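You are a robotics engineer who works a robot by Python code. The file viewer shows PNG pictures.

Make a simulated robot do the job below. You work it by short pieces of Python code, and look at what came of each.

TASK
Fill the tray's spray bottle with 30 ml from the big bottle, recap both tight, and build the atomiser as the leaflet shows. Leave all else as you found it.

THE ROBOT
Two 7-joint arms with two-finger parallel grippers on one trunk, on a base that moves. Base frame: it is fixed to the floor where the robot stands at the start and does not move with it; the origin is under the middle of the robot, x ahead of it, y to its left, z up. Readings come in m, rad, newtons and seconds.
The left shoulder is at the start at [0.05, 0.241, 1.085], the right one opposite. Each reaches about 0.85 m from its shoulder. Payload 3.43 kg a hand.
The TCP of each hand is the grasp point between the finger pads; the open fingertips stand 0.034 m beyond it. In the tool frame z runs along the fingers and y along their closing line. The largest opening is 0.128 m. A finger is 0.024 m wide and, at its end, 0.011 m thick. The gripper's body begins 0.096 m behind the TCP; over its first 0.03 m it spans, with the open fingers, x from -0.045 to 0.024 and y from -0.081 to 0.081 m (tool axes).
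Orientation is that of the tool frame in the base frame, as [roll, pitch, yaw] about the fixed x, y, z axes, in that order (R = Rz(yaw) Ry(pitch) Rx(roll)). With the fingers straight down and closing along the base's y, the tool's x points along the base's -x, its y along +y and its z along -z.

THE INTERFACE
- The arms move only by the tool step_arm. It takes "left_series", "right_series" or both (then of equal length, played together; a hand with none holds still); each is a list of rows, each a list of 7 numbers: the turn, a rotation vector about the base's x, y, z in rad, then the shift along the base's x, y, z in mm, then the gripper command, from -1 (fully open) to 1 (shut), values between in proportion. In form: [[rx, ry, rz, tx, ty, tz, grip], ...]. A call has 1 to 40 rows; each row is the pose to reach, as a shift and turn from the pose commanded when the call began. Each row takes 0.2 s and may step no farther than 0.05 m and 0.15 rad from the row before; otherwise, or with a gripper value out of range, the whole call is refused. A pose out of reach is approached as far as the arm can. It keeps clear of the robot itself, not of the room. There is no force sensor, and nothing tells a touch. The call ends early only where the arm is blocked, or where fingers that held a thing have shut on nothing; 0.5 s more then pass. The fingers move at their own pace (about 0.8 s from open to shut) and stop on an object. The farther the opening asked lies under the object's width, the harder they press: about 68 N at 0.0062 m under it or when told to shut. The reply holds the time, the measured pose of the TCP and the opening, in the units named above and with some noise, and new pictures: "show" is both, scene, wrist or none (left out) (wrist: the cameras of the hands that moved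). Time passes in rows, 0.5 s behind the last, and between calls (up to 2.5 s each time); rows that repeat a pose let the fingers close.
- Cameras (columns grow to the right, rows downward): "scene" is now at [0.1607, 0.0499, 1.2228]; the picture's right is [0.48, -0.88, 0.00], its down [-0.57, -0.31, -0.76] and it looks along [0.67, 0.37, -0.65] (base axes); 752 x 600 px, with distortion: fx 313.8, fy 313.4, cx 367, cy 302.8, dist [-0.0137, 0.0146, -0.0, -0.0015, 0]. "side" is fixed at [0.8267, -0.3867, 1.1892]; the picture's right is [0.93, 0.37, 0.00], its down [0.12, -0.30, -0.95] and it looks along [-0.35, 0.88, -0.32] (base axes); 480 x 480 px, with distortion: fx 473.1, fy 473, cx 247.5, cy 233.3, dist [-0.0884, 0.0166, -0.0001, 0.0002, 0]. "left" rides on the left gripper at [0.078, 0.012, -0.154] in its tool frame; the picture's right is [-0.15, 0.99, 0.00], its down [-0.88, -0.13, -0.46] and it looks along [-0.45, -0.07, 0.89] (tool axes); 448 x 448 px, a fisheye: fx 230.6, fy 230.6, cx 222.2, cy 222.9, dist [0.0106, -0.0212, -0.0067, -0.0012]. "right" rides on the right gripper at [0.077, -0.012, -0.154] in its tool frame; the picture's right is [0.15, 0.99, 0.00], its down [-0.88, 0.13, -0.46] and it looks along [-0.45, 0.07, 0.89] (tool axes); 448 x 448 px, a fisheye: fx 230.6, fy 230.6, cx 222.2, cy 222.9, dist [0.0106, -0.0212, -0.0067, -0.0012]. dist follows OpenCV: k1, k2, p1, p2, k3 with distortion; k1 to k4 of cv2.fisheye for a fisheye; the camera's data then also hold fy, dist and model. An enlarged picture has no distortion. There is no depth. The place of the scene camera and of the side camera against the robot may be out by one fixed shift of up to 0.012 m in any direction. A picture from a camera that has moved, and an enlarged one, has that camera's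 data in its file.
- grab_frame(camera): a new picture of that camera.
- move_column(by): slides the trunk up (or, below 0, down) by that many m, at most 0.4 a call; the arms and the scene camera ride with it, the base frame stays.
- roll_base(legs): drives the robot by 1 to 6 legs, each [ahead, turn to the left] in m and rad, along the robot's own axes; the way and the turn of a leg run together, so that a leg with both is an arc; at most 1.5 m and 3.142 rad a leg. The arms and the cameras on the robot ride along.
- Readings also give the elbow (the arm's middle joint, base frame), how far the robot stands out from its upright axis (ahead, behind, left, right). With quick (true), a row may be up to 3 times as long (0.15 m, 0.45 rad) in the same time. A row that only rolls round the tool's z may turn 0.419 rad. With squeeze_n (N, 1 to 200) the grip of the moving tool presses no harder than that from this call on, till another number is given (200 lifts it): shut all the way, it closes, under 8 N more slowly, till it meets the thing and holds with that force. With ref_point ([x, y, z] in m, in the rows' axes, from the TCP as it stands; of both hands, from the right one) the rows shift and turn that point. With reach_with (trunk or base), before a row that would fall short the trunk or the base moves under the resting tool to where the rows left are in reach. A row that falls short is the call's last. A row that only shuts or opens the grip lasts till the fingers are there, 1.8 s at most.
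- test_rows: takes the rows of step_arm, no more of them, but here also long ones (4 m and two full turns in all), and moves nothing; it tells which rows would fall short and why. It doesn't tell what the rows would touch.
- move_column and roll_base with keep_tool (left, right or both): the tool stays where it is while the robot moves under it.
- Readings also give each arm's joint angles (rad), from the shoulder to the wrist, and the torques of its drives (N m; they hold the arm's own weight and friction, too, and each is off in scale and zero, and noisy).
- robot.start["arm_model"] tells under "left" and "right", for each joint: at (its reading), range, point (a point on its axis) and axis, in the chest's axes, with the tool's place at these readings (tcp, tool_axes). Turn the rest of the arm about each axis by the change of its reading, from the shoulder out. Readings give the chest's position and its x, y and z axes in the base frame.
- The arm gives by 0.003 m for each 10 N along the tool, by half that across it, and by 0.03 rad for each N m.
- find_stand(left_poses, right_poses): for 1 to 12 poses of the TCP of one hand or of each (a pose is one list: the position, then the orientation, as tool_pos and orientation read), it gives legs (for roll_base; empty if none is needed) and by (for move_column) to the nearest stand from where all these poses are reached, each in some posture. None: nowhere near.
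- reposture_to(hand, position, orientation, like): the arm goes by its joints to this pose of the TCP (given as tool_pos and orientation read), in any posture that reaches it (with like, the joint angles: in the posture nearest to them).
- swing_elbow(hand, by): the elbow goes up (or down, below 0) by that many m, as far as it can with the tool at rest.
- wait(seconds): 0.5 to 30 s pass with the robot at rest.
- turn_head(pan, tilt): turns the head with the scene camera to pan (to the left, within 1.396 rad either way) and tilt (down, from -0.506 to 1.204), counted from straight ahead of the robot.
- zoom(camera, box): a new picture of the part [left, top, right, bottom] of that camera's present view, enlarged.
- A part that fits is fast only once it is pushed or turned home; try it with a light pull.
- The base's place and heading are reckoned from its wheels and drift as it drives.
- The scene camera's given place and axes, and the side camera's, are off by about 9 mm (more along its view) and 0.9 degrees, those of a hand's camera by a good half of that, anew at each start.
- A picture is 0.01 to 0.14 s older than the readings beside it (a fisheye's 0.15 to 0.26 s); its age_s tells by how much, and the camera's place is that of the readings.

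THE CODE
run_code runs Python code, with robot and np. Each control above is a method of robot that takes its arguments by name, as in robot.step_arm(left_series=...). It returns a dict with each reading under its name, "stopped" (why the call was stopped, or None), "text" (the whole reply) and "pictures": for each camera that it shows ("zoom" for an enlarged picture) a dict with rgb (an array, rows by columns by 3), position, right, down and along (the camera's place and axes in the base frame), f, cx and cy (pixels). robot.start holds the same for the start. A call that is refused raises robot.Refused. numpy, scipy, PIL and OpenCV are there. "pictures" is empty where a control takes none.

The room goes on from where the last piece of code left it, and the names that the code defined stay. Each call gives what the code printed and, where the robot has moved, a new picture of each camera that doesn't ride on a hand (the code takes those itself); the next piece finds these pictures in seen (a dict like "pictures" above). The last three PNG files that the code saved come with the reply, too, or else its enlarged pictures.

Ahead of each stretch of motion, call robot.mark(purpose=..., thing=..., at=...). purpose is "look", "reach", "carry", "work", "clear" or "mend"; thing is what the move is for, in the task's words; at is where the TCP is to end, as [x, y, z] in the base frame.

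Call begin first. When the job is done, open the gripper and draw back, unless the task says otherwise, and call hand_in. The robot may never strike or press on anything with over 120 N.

Request:
begin()

```text
The code runs in /workdir/runs/start0.
time: 0.0
left_tool_pos: [0.3705, 0.404, 1.0245]
left_orientation: [-3.141, 0.0, -3.141]
left_finger_gap: 0.1278
left_joint angles: [-0.15, 2.054, 0.394, 1.847, 2.091, -1.634, 0.429]
left_joint torques: [5.73, 8.87, 5.54, -3.33, 0.12, 0.04, 0.07]
left_elbow: [0.0912, 0.5112, 1.2316]
right_tool_pos: [0.4706, -0.0231, 0.9954]
right_orientation: [3.141, 0.003, 3.141]
right_finger_gap: 0.1278
right_joint angles: [1.707, 0.194, -1.281, 1.379, -1.496, 1.904, -1.922]
right_joint torques: [12.97, 0.43, 6.02, -0.14, 0.03, 0.04, 0.14]
right_elbow: [0.3523, -0.283, 1.1307]
trunk travel left (down, up): [-0.256, 0.145]
robot x, y, heading: [0.0005, 0.0023, -0.004]
stands out: [0.516, 0.28, 0.583, 0.349]
chest position: [-0.0014, -0.0005, 1.0852]
chest axes: [[1.0, 0.0, 0.0], [0.0, 1.0, 0.0], [0.0, 0.0, 1.0]]
head pan, tilt: [0.503, 0.707]
at 0 s; pictures: scene, side
```

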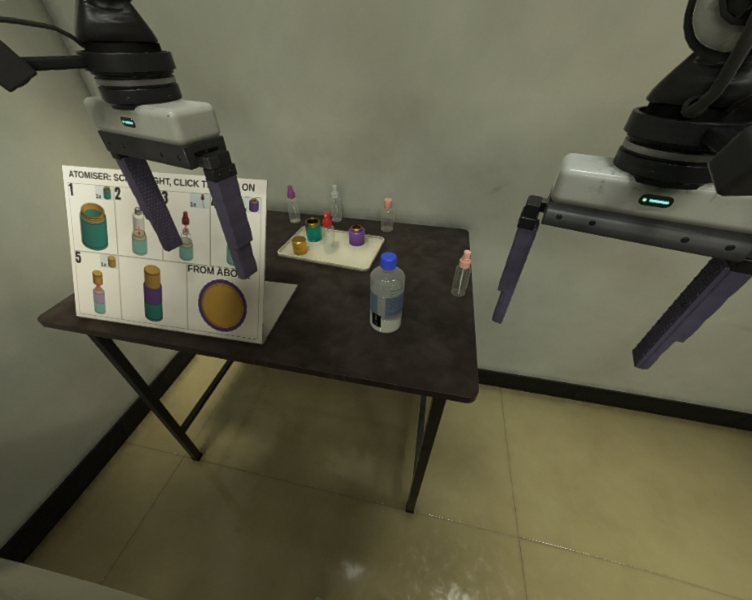

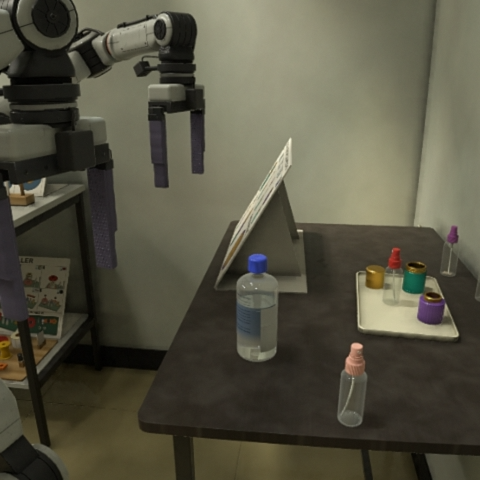

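```python
from PIL import Image
import cv2, json
print(robot.start.keys())
print(json.dumps(robot.start['arm_model'],default=str))
def Z(cam,box,name=None):
    r=robot.zoom(camera=cam,box=box)
    p=r['pictures']['zoom']
    if name: Image.fromarray(p['rgb']).save(name)
    return p
p=Z('scene',[55,150,275,370],'a.png')
print({k:v for k,v in p.items() if k!='rgb'},p['rgb'].shape)
p=Z('scene',[270,170,410,290],'b.png')
p=Z('side',[340,220,480,360],'c.png')
print({k:v for k,v in robot.start['pictures']['scene'].items() if k!='rgb'})
```

```text
dict_keys(['stopped', 'text', 'time', 'left_tool_pos', 'left_orientation', 'left_finger_gap', 'left_joint angles', 'left_joint torques', 'left_elbow', 'right_tool_pos', 'right_orientation', 'right_finger_gap', 'right_joint angles', 'right_joint torques', 'right_elbow', 'trunk travel left (down, up)', 'robot x, y, heading', 'stands out', 'chest position', 'chest axes', 'head pan, tilt', 'pictures', 'arm_model'])
{"left": {"at": [-0.1508, 2.05495, 0.3941, 1.84743, 2.09125, -1.6345, 0.42883], "range": [[-1.15192, 2.96706], [-0.40143, 2.56563], [-2.56563, 2.56563], [0.03491, 2.51327], [-2.86234, 2.86234], [-2.00713, 2.00713], [-3.00197, 3.00197]], "point": [[0.05, 0.1768, 0.0], [0.05, 0.2412, 0.0], [0.0565, 0.3235, 0.0428], [0.091, 0.512, 0.1466], [0.1847, 0.4883, 0.1627], [0.37, 0.4039, 0.1758], [0.37, 0.4039, 0.1208]], "axis": [[0.0, -1.0, 0.0], [0.9887, 0.0, -0.1502], [-0.0699, -0.8851, -0.4601], [0.2569, 0.4297, -0.8657], [-0.9082, 0.4136, -0.0642], [-0.4145, -0.9101, -0.0004], [-0.0006, -0.0001, 1.0]], "slides": [false, false, false, false, false, false, false], "tcp": [0.3702, 0.4039, -0.0602], "tool_axes": [[-1.0, -0.0014, -0.0006], [-0.0014, 1.0, 0.0001], [0.0006, 0.0001, -1.0]]}, "right": {"at": [1.70711, 0.19373, -1.28107, 1.37968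, -1.49487, 1.90433, -1.92248], "range": [[-1.15192, 2.96706], [-0.40143, 2.56563], [-2.56563, 2.56563], [0.03491, 2.51327], [-2.86234, 2.86234], [-2.00713, 2.00713], [-3.00197, 3.00197]], "point": [[0.05, -0.1767, 0.0], [0.05, -0.2411, 0.0], [0.1404, -0.2591, 0.0124], [0.3543, -0.282, 0.0475], [0.4041, -0.2043, 0.0804], [0.4706, -0.0234, 0.1473], [0.4707, -0.0234, 0.0923]], "axis": [[0.0, -1.0, 0.0], [0.1359, 0.0, -0.9907], [0.9722, -0.1925, 0.1334], [-0.1848, -0.2804, 0.9419], [0.326, 0.8867, 0.3279], [-0.9385, 0.3454, -0.0008], [0.0009, 0.0003, -1.0]], "slides": [false, false, false, false, false, false, false], "tcp": [0.4708, -0.0233, -0.0887], "tool_axes": [[-1.0, 0.001, -0.0009], [0.001, 1.0, 0.0003], [0.0009, 0.0003, -1.0]]}}
{'position': array([0.1607, 0.0499, 1.2228]), 'right': array([ 0.482 , -0.8762,  0.    ]), 'down': array([-0.5692, -0.3131, -0.7603]), 'along': array([ 0.6662,  0.3664, -0.6496]), 'f': 851.7, 'cx': 922.0, 'cy': 416.0, 'age_s': 0.03} (599, 752, 3)
{'position': array([0.1607, 0.0499, 1.2228]), 'right': array([ 0.482 , -0.8762,  0.    ]), 'down': array([-0.5692, -0.3131, -0.7603]), 'along': array([ 0.6662,  0.3664, -0.6496]), 'f': 313.8, 'cx': 367.0, 'cy': 302.8, 'fy': 313.4, 'dist': array([-0.0137,  0.0146, -0.    , -0.0015,  0.    ]), 'model': 'radial', 'age_s': 0.03}
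at 0 s; pictures: a.png, b.png, c.png
```

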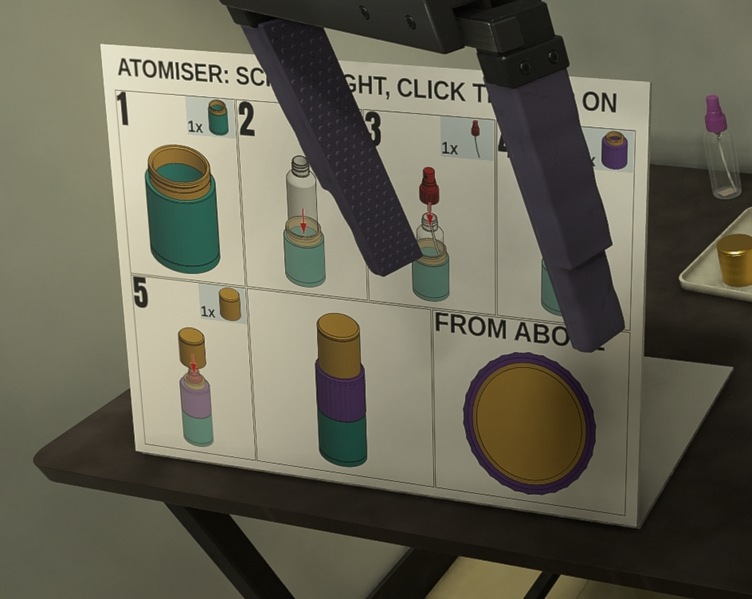

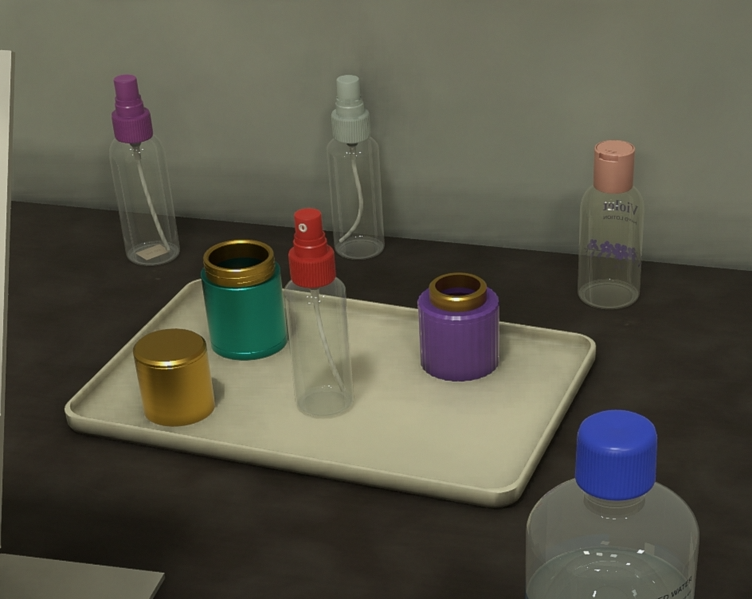

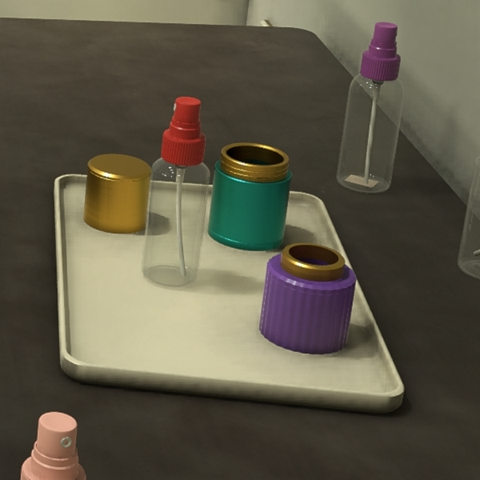

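```python
def G(cam,name=None):
    r=robot.grab_frame(camera=cam)
    p=r['pictures'][cam]
    if name: Image.fromarray(p['rgb']).save(name)
    return p
def info(p): print({k:v for k,v in p.items() if k!='rgb'},p['rgb'].shape)
p=G('left','a.png');info(p)
p=G('right','b.png');info(p)
p=Z('scene',[345,240,485,350],'c.png')
```

```text
{'position': array([0.2943, 0.4155, 1.1796]), 'right': array([1.447e-01, 9.894e-01, 2.000e-04]), 'down': array([ 0.8804, -0.1289,  0.4562]), 'along': array([ 0.4515, -0.0658, -0.8899]), 'f': 230.6, 'cx': 222.2, 'cy': 222.9, 'fy': 230.6, 'dist': array([ 0.0106, -0.0212, -0.0067, -0.0012]), 'model': 'fisheye', 'age_s': 0.201} (448, 448, 3)
{'position': array([ 0.3933, -0.0349,  1.1487]), 'right': array([-0.1464,  0.9892,  0.0014]), 'down': array([0.8804, 0.1297, 0.4562]), 'along': array([ 0.451 ,  0.068 , -0.8899]), 'f': 230.6, 'cx': 222.2, 'cy': 222.9, 'fy': 230.6, 'dist': array([ 0.0106, -0.0212, -0.0067, -0.0012]), 'model': 'fisheye', 'age_s': 0.19} (448, 448, 3)
at 0 s; pictures: a.png, b.png, c.png
```

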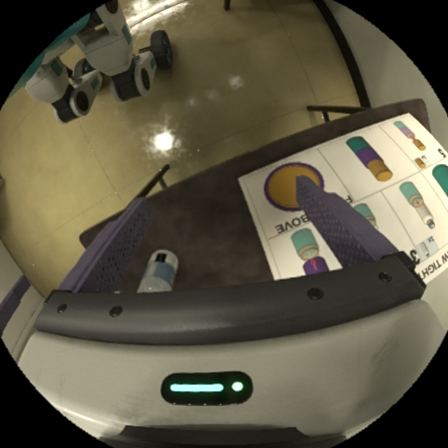

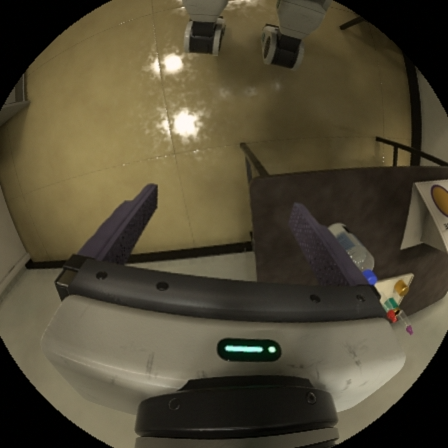

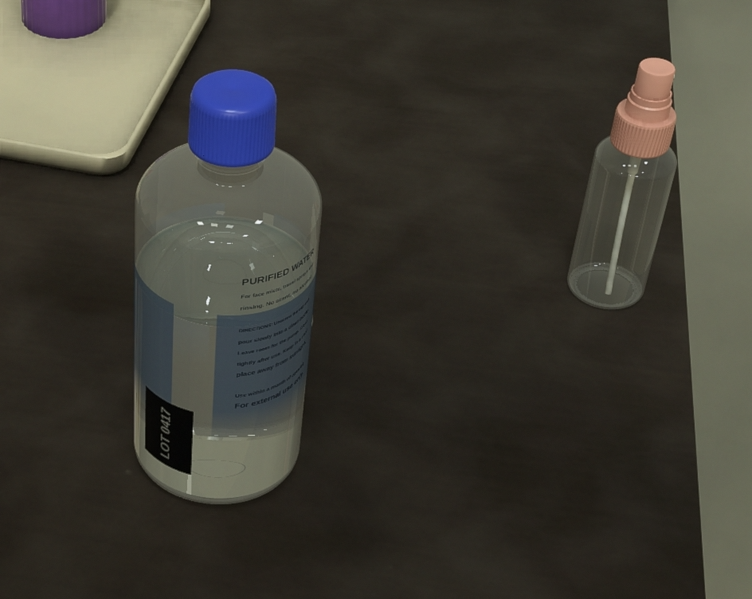

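```python
p=Z('left',[270,150,448,328]);Image.fromarray(p['rgb'][::-1,::-1]).resize((896,896)).save('a.png')
p=Z('scene',[368,272,418,322],'b.png')
p=Z('scene',[110,185,240,285],'c.png')
```

```text
at 0 s; pictures: a.png, b.png, c.png
```

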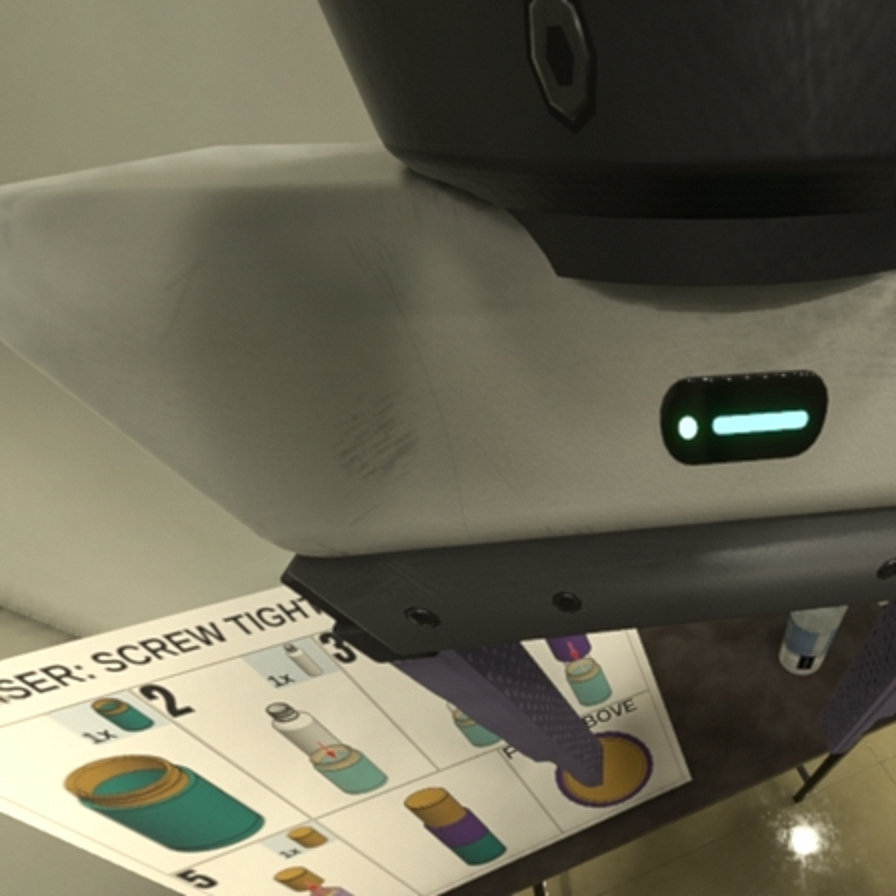

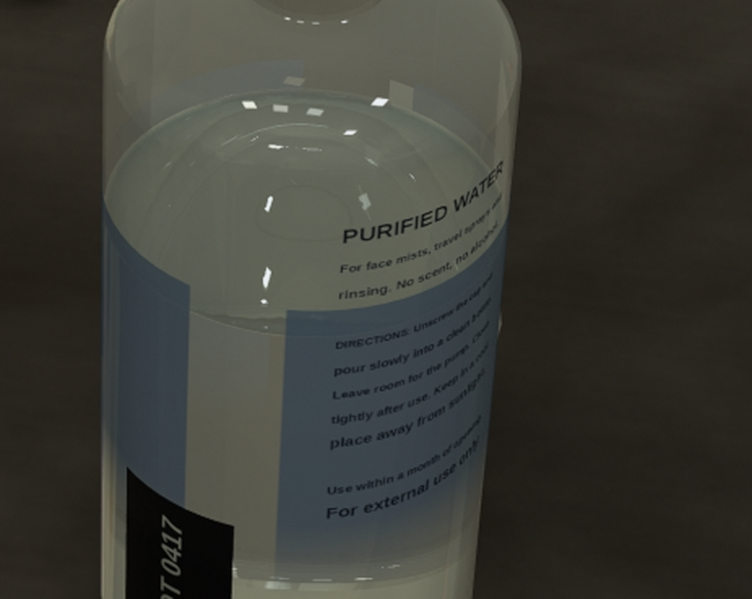

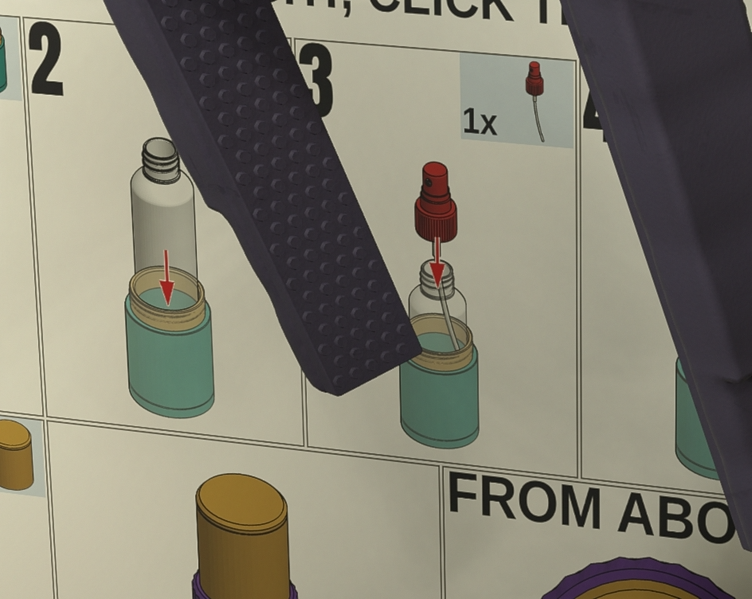

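```python
from scipy.spatial.transform import Rotation as Rot
np.set_printoptions(precision=4,suppress=True,linewidth=160)
def camR(p):
    M=np.stack([p['right'],p['down'],p['along']],1)
    U,S,Vt=np.linalg.svd(M); return U@Vt
def camray(p,uv):
    K=np.array([[p['f'],0,p['cx']],[0,p.get('fy',p['f']),p['cy']],[0,0,1.]])
    x=np.array(uv,float).reshape(1,1,2)
    if p.get('model')=='fisheye': n=cv2.fisheye.undistortPoints(x,K,np.array(p['dist'],float)).ravel()
    elif 'dist' in p: n=cv2.undistortPoints(x,K,np.array(p['dist'],float)).ravel()
    else: n=np.array([(uv[0]-p['cx'])/p['f'],(uv[1]-p['cy'])/p['f']])
    d=np.array([n[0],n[1],1.]); return d/np.linalg.norm(d)
def ray(p,uv): return np.array(p['position']),camR(p)@camray(p,uv)
def tri(rs):
    A=np.zeros((3,3));b=np.zeros(3)
    for o,d in rs:
        M=np.eye(3)-np.outer(d,d);A+=M;b+=M@o
    X=np.linalg.solve(A,b)
    return X,[round(float(np.linalg.norm(np.cross(X-o,d))),4) for o,d in rs]
def onz(p,uv,z):
    o,d=ray(p,uv); return o+d*(z-o[2])/d[2]
S0=robot.start['pictures']['scene'];D0=robot.start['pictures']['side']
zs=Z('scene',[270,170,410,290]);zd=Z('side',[340,220,480,360])
info(zs);info(zd)
for n,a,b in [('pump top',(307,213),(188,101)),('teal top',(239,256),(255,154)),('purple top',(458,286),(313,255)),('gold top',(170,346),(119,165)),('purple spray top',(124,78),(386,26))]:
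    print(n,tri([ray(zs,a),ray(zd,b)]))
for n,a,b in [('blue top',(388.5,257),(257.5,257)),('pink top',(467,251),(357,345)),('corner',(478,398),(138,422))]:
    print(n,tri([ray(S0,a),ray(D0,b)]))
p=Z('side',[195,245,320,370],'a.png');info(p)
```

```text
{'position': array([0.1607, 0.0499, 1.2228]), 'right': array([ 0.482 , -0.8762,  0.    ]), 'down': array([-0.5692, -0.3131, -0.7603]), 'along': array([ 0.6662,  0.3664, -0.6496]), 'f': 1559.5, 'cx': 509.6, 'cy': 662.4, 'age_s': 0.03} (599, 752, 3)
{'position': array([ 0.8267, -0.3867,  1.1892]), 'right': array([0.9302, 0.367 , 0.    ]), 'down': array([ 0.1165, -0.2952, -0.9483]), 'along': array([-0.348 ,  0.8821, -0.3174]), 'f': 1553.4, 'cx': -304.9, 'cy': 48.2, 'age_s': 0.067} (480, 480, 3)
pump top (array([0.7826, 0.5119, 0.8727]), [0.0013, 0.0013])
teal top (array([0.8221, 0.5929, 0.8135]), [0.0006, 0.0006])
purple top (array([0.8595, 0.4675, 0.8076]), [0.0016, 0.0016])
gold top (array([0.7407, 0.5819, 0.7976]), [0.0005, 0.0005])
purple spray top (array([0.8949, 0.7262, 0.8688]), [0.0017, 0.0017])
blue top (array([0.5937, 0.2449, 0.9254]), [0.0005, 0.0005])
pink top (array([0.7674, 0.1404, 0.8729]), [0.0026, 0.0026])
corner (array([0.5089, 0.0278, 0.7593]), [0.0012, 0.0012])
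{'position': array([ 0.8267, -0.3867,  1.1892]), 'right': array([0.9302, 0.367 , 0.    ]), 'down': array([ 0.1165, -0.2952, -0.9483]), 'along': array([-0.348 ,  0.8821, -0.3174]), 'f': 1797.8, 'cx': 201.5, 'cy': -44.6, 'age_s': 0.067} (480, 480, 3)
at 0 s; pictures: a.png
```

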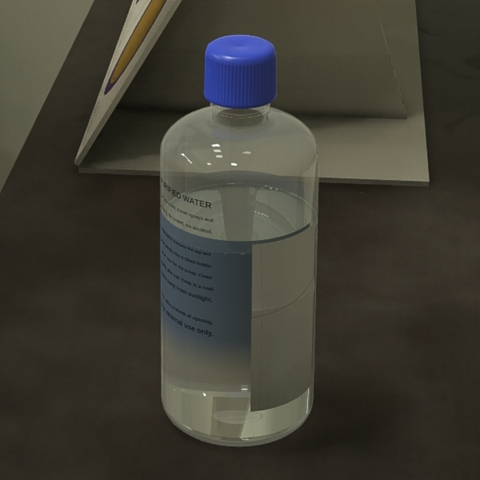

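```python
zt=0.757
for n,a in [('corner near right',(478,400)),('far right',(468,230)),('near left',(38,318)),('leaflet front right',(263,343)),('leaflet front left',(76,316)),('leaflet back right',(298,285)),('tray nl',(277,254)),('tray nr',(367,271)),('tray fr',(385,238)),('tray fl',(305,226)),('viola',(387,229)),('white',(337,219)),('purple',(295,220)),('pink',(458,292)),('big',(386,323))]:
    print(n,onz(S0,a,zt))
for n,a in [('corner',(138,422)),('near left',(232,222)),('far left',(434,228)),('leaflet front right',(215,289)),('leaflet back right',(307,292)),('tray nr',(359,334)),('tray fr',(459,340))]:
    print('side',n,onz(D0,a,zt))
print('leaflet top right',tri([ray(S0,(267,180)),ray(D0,(292,163))]))
print('leaflet top left',tri([ray(S0,(62,166)),ray(D0,(291,139))]))
for n,a in [('wall',(480,383)),('wall2',(750,425)),('lwall',(22,565)),('lwall2',(195,358)),('leg',(410,511)),('leg2',(198,459))]: print(n,onz(S0,a,0))
def proj(p,X):
    X=np.atleast_2d(np.array(X,float));Xc=(X-p['position'])@camR(p)
    K=np.array([[p['f'],0,p['cx']],[0,p.get('fy',p['f']),p['cy']],[0,0,1.]])
    if p.get('model')=='fisheye': uv=cv2.fisheye.projectPoints(Xc.reshape(-1,1,3),np.zeros(3),np.zeros(3),K,np.array(p['dist'],float))[0]
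    else: uv=cv2.projectPoints(Xc.reshape(-1,1,3),np.zeros(3),np.zeros(3),K,np.array(p.get('dist',np.zeros(5)),float))[0]
    return uv.reshape(-1,2)
Image.fromarray(D0['rgb']).resize((960,960),Image.LANCZOS).save('a.png')
p=Z('scene',[290,205,360,261],'b.png');info(p)
p=Z('side',[360,240,440,320]);Image.fromarray(p['rgb']).resize((960,960),Image.LANCZOS).save('c.png');info(p)
```

```text
corner near right [0.5077 0.0277 0.757 ]
far right [1.1016 0.204  0.757 ]
near left [0.2536 0.9075 0.757 ]
leaflet front right [0.4309 0.4343 0.757 ]
leaflet front left [0.2951 0.8449 0.757 ]
leaflet back right [0.6158 0.4929 0.757 ]
tray nl [0.7014 0.6343 0.757 ]
tray nr [0.7498 0.3739 0.757 ]
tray fr [0.9287 0.4103 0.757 ]
tray fl [0.8752 0.6697 0.757 ]
viola [0.9837 0.4304 0.757 ]
white [0.9671 0.6073 0.757 ]
purple [0.8939 0.7251 0.757 ]
pink [0.7779 0.1415 0.757 ]
big [0.5999 0.2454 0.757 ]
side corner [0.5069 0.0286 0.757 ]
side near left [0.2676 0.8996 0.757 ]
side far left [0.8582 1.0681 0.757 ]
side leaflet front right [0.4257 0.441  0.757 ]
side leaflet back right [0.6121 0.4984 0.757 ]
side tray nr [0.7422 0.3647 0.757 ]
side tray fr [0.9105 0.4048 0.757 ]
leaflet top right (array([0.5748, 0.4825, 1.0276]), [0.0023, 0.0023])
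leaflet top left (array([0.4469, 0.9102, 1.0191]), [0.0004, 0.0004])
wall [1.1657 0.0054 0.    ]
wall2 [ 1.4961 -1.0048  0.    ]
lwall [-0.1408  1.059   0.    ]
lwall2 [0.6311 1.2851 0.    ]
leg [0.5342 0.0885 0.    ]
leg2 [0.3062 0.8603 0.    ]
{'position': array([0.1607, 0.0499, 1.2228]), 'right': array([ 0.482 , -0.8762,  0.    ]), 'down': array([-0.5692, -0.3131, -0.7603]), 'along': array([ 0.6662,  0.3664, -0.6496]), 'f': 3342.5, 'cx': 823.3, 'cy': 1044.6, 'age_s': 0.03} (599, 752, 3)
{'position': array([ 0.8267, -0.3867,  1.1892]), 'right': array([0.9302, 0.367 , 0.    ]), 'down': array([ 0.1165, -0.2952, -0.9483]), 'along': array([-0.348 ,  0.8821, -0.3174]), 'f': 2740.9, 'cx': -655.0, 'cy': -35.3, 'age_s': 0.067} (480, 480, 3)
at 0 s; pictures: a.png, b.png, c.png
```

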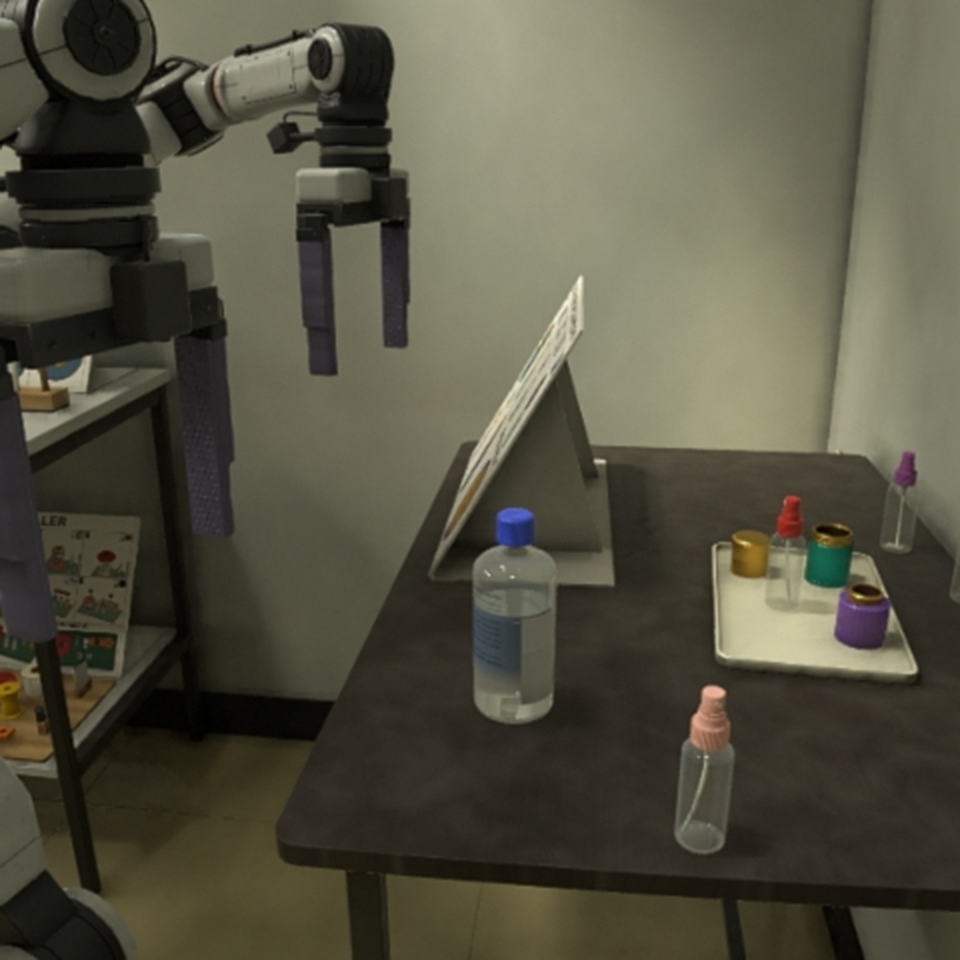

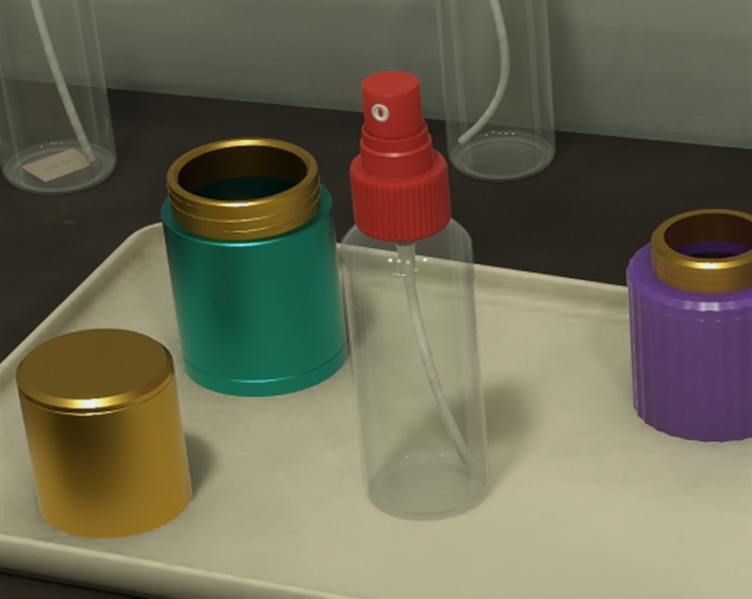

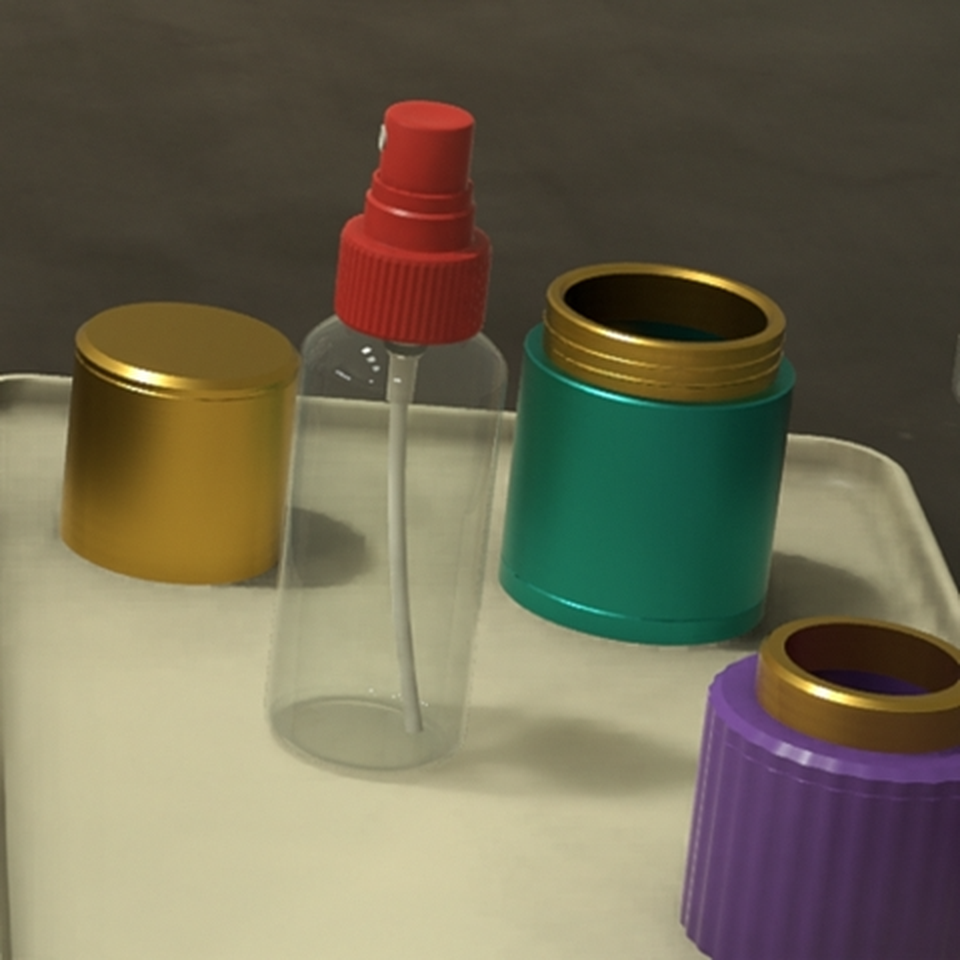

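```python
L0=G('left');R0=G('right')
Image.fromarray(L0['rgb']).resize((1120,1120),Image.LANCZOS).save('a.png')
Image.fromarray(R0['rgb']).resize((1120,1120),Image.LANCZOS).save('b.png')
zl=Z('left',[30,0,200,170]);Image.fromarray(zl['rgb']).resize((896,896),Image.LANCZOS).save('c.png');info(zl)
r=robot.test_rows(left_series=[[0,0,0,200,-150,0,-1]]);print(r)
r=robot.test_rows(left_series=[[0,0,0,450,190,-200,-1]]);print(r)
print(robot.find_stand(left_poses=[[0.8595,0.4675,0.80,np.pi,0,np.pi],[0.594,0.245,0.94,np.pi,0,np.pi],[0.822,0.593,0.81,np.pi,0,np.pi]]))
```

```text
{'position': array([0.2943, 0.4155, 1.1796]), 'right': array([0.1447, 0.9894, 0.0002]), 'down': array([ 0.8804, -0.1289,  0.4562]), 'along': array([ 0.4515, -0.0658, -0.8899]), 'f': 218.9, 'cx': 469.2, 'cy': 469.2, 'age_s': 0.201} (448, 448, 3)
{'stopped': None, 'text': 'left hand would fall short: row 1 (row 1: joint 1, 2 at its end (1 is at the shoulder); short by 0.011 m and 0.0 rad; another posture of the arm reaches the last pose; with reach_with the robot looks for a place from which the rows are in reach)', 'left hand would fall short': 'row 1 (row 1: joint 1, 2 at its end (1 is at the shoulder); short by 0.011 m and 0.0 rad; another posture of the arm reaches the last pose; with reach_with the robot looks for a place from which the rows are in reach)', 'pictures': {}}
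{'stopped': None, 'text': 'left hand would fall short: row 1 (row 1: joint 1, 2 at its end (1 is at the shoulder); short by 0.274 m and 0.0 rad; no clear posture reaches the last pose from here; it does with the base 0.45 m ahead and 0.0 to the left; with reach_with the robot looks for a place from which the rows are in reach)', 'left hand would fall short': 'row 1 (row 1: joint 1, 2 at its end (1 is at the shoulder); short by 0.274 m and 0.0 rad; no clear posture reaches the last pose from here; it does with the base 0.45 m ahead and 0.0 to the left; with reach_with the robot looks for a place from which the rows are in reach)', 'pictures': {}}
{'stopped': None, 'text': 'legs: [[0.0, 0.785], [0.3182, 0.0], [0.0, -1.309]]\nby: -0.1', 'legs': [[0.0, 0.785], [0.3182, 0.0], [0.0, -1.309]], 'by': -0.1, 'pictures': {}}
at 0 s; pictures: scene, side, a.png, b.png, c.png
```

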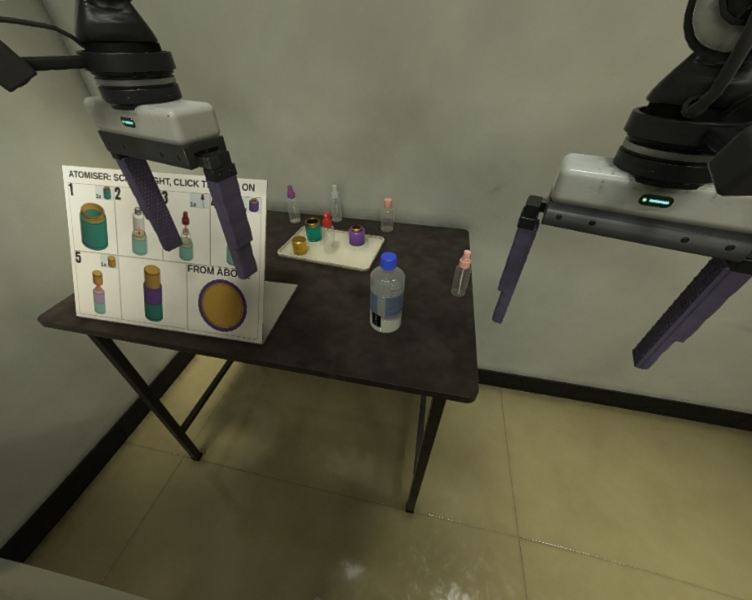

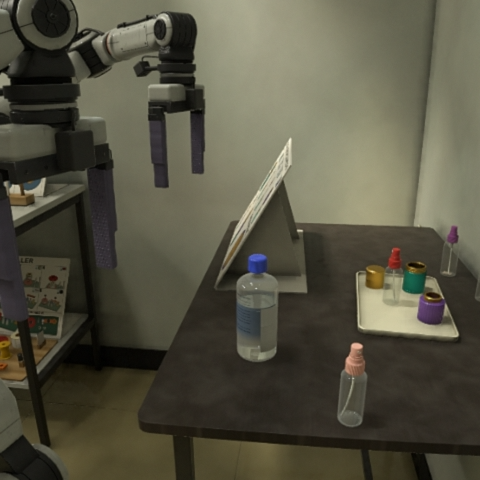

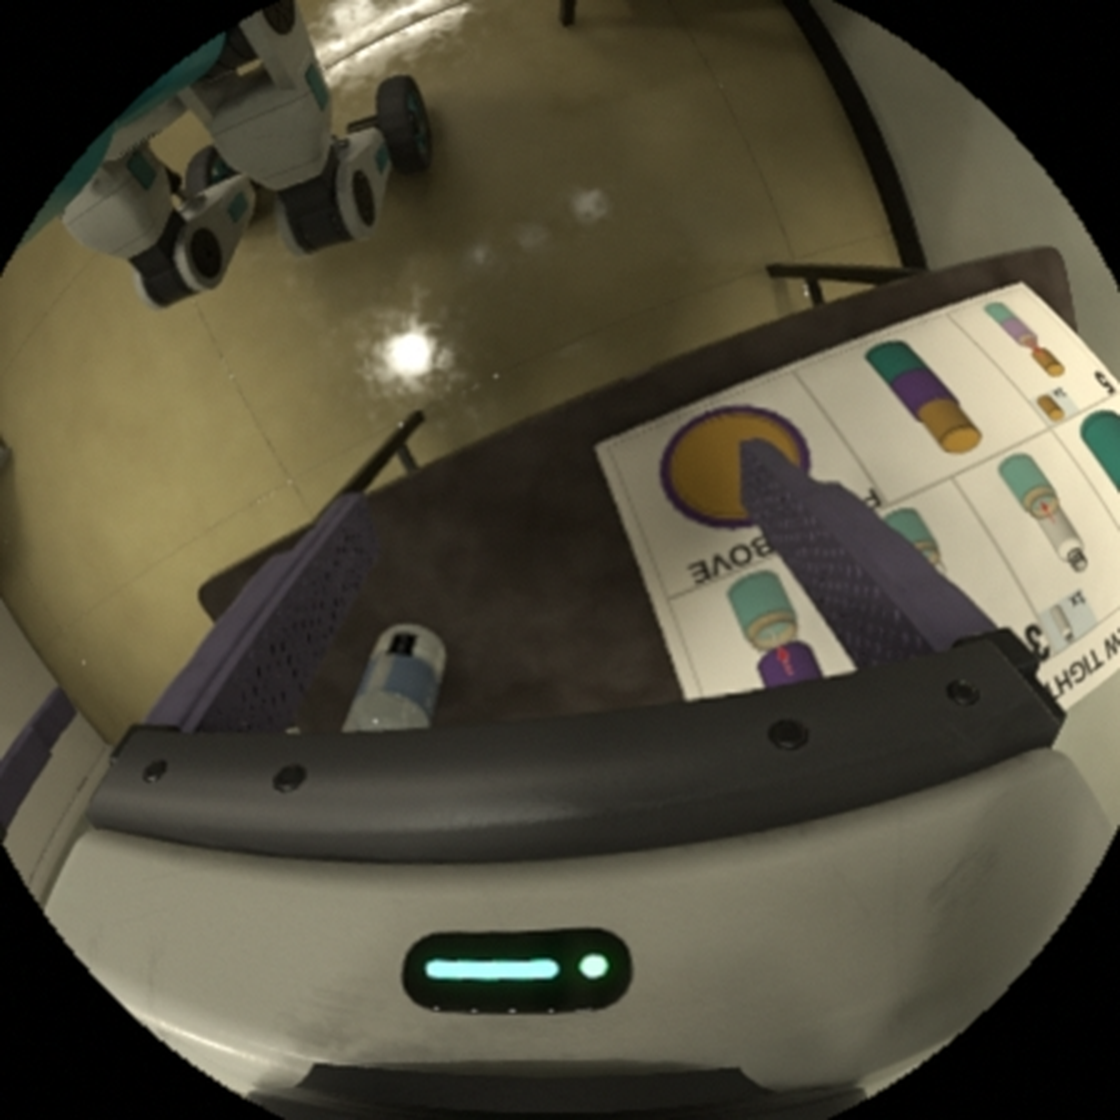

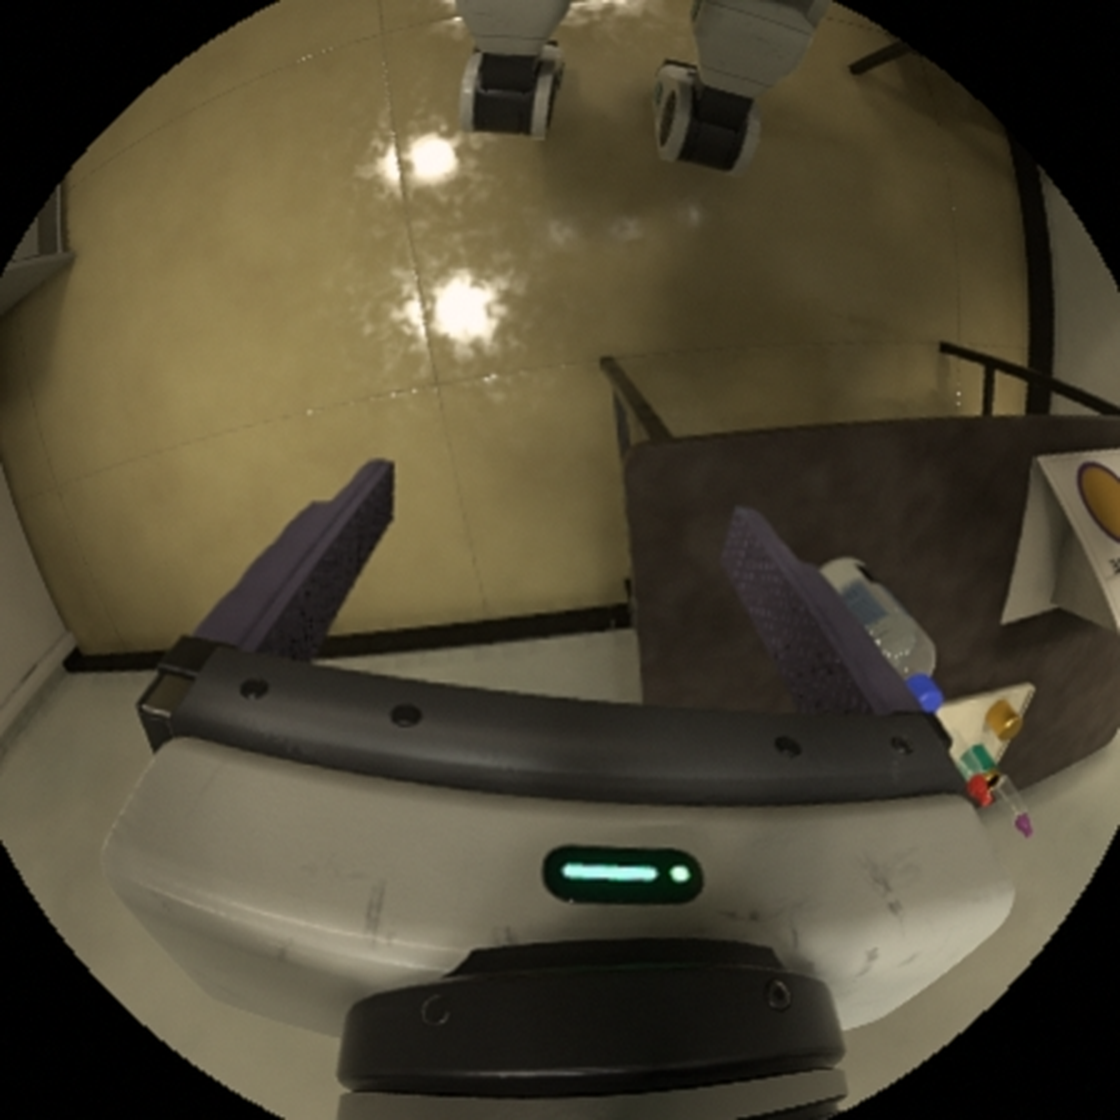

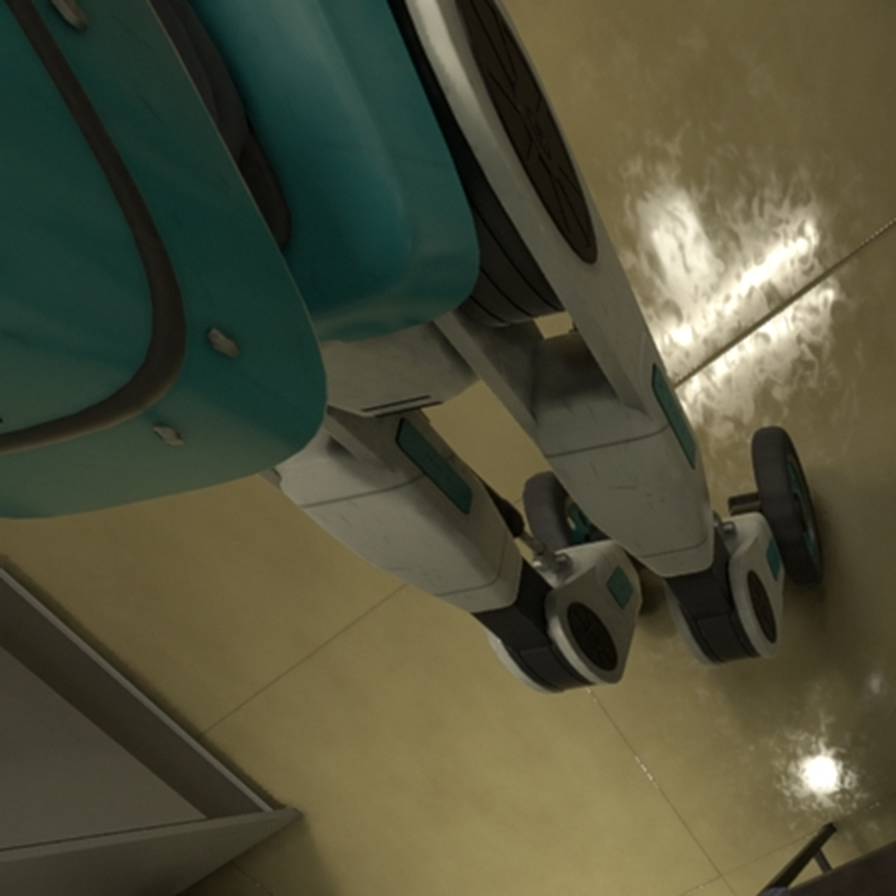

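```python
k=2.5
print(tri([ray(L0,np.array((325,248))/k),ray(R0,np.array((700,165))/k)]))
print(tri([ray(L0,np.array((170,303))/k),ray(R0,np.array((500,133))/k)]))
print('leg',tri([ray(L0,np.array((420,414))/k),ray(R0,np.array((605,360))/k),ray(S0,(410,511))]))
print('shelf leg',tri([ray(L0,np.array((567,22))/k),ray(R0,np.array((853,69))/k),ray(D0,(46,446))]))
print('cabinet',onz(R0,np.array((72,257))/k,0))
zr=Z('right',[140,0,320,110]);Image.fromarray(zr['rgb']).resize((896,896),Image.LANCZOS).save('a.png');info(zr)
zl2=Z('left',[0,60,120,180]);Image.fromarray(zl2['rgb']).resize((896,896),Image.LANCZOS).save('b.png');info(zl2)
for uv in [(320,420),(270,468),(0,515),(470,290),(330,343),(160,0)]:
    o,d=ray(zl,np.array(uv)/2);print(uv,[o+d*(y-o[1])/d[1] for y in (0.12,0.08,-0.1)])
```

```text
(array([0.189 , 0.1193, 0.3991]), [0.0108, 0.0108])
(array([ 0.1946, -0.13  ,  0.4335]), [0.0154, 0.0154])
leg (array([ 0.5277,  0.0888, -0.0093]), [0.011, 0.003, 0.009])
shelf leg (array([-0.2841,  0.5235, -0.0081]), [0.0092, 0.0124, 0.0084])
cabinet [ 0.3153 -1.2704  0.    ]
{'position': array([ 0.3933, -0.0349,  1.1487]), 'right': array([-0.1464,  0.9892,  0.0014]), 'down': array([0.8804, 0.1297, 0.4562]), 'along': array([ 0.451 ,  0.068 , -0.8899]), 'f': 324.0, 'cx': 198.7, 'cy': 593.8, 'age_s': 0.19} (448, 448, 3)
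{'position': array([0.2943, 0.4155, 1.1796]), 'right': array([0.1447, 0.9894, 0.0002]), 'down': array([ 0.8804, -0.1289,  0.4562]), 'along': array([ 0.4515, -0.0658, -0.8899]), 'f': 230.6, 'cx': 494.3, 'cy': 494.3, 'age_s': 0.201} (448, 448, 3)
(320, 420) [array([0.115 , 0.12  , 0.8571]), array([0.0907, 0.08  , 0.8135]), array([-0.0185, -0.1   ,  0.6171])]
(270, 468) [array([0.1473, 0.12  , 0.8959]), array([0.1274, 0.08  , 0.8575]), array([ 0.0378, -0.1   ,  0.6847])]
(0, 515) [array([0.1925, 0.12  , 0.9888]), array([0.1787, 0.08  , 0.9629]), array([ 0.1167, -0.1   ,  0.8467])]
(470, 290) [array([-0.0246,  0.12  ,  0.684 ]), array([-0.0677,  0.08  ,  0.6169]), array([-0.262, -0.1  ,  0.315])]
(330, 343) [array([0.0732, 0.12  , 0.8269]), array([0.0432, 0.08  , 0.7791]), array([-0.0915, -0.1   ,  0.5643])]
(160, 0) [array([-0.0287,  0.12  ,  0.8232]), array([-0.0724,  0.08  ,  0.7749]), array([-0.2692, -0.1   ,  0.5578])]
at 0 s; pictures: a.png, b.png
```

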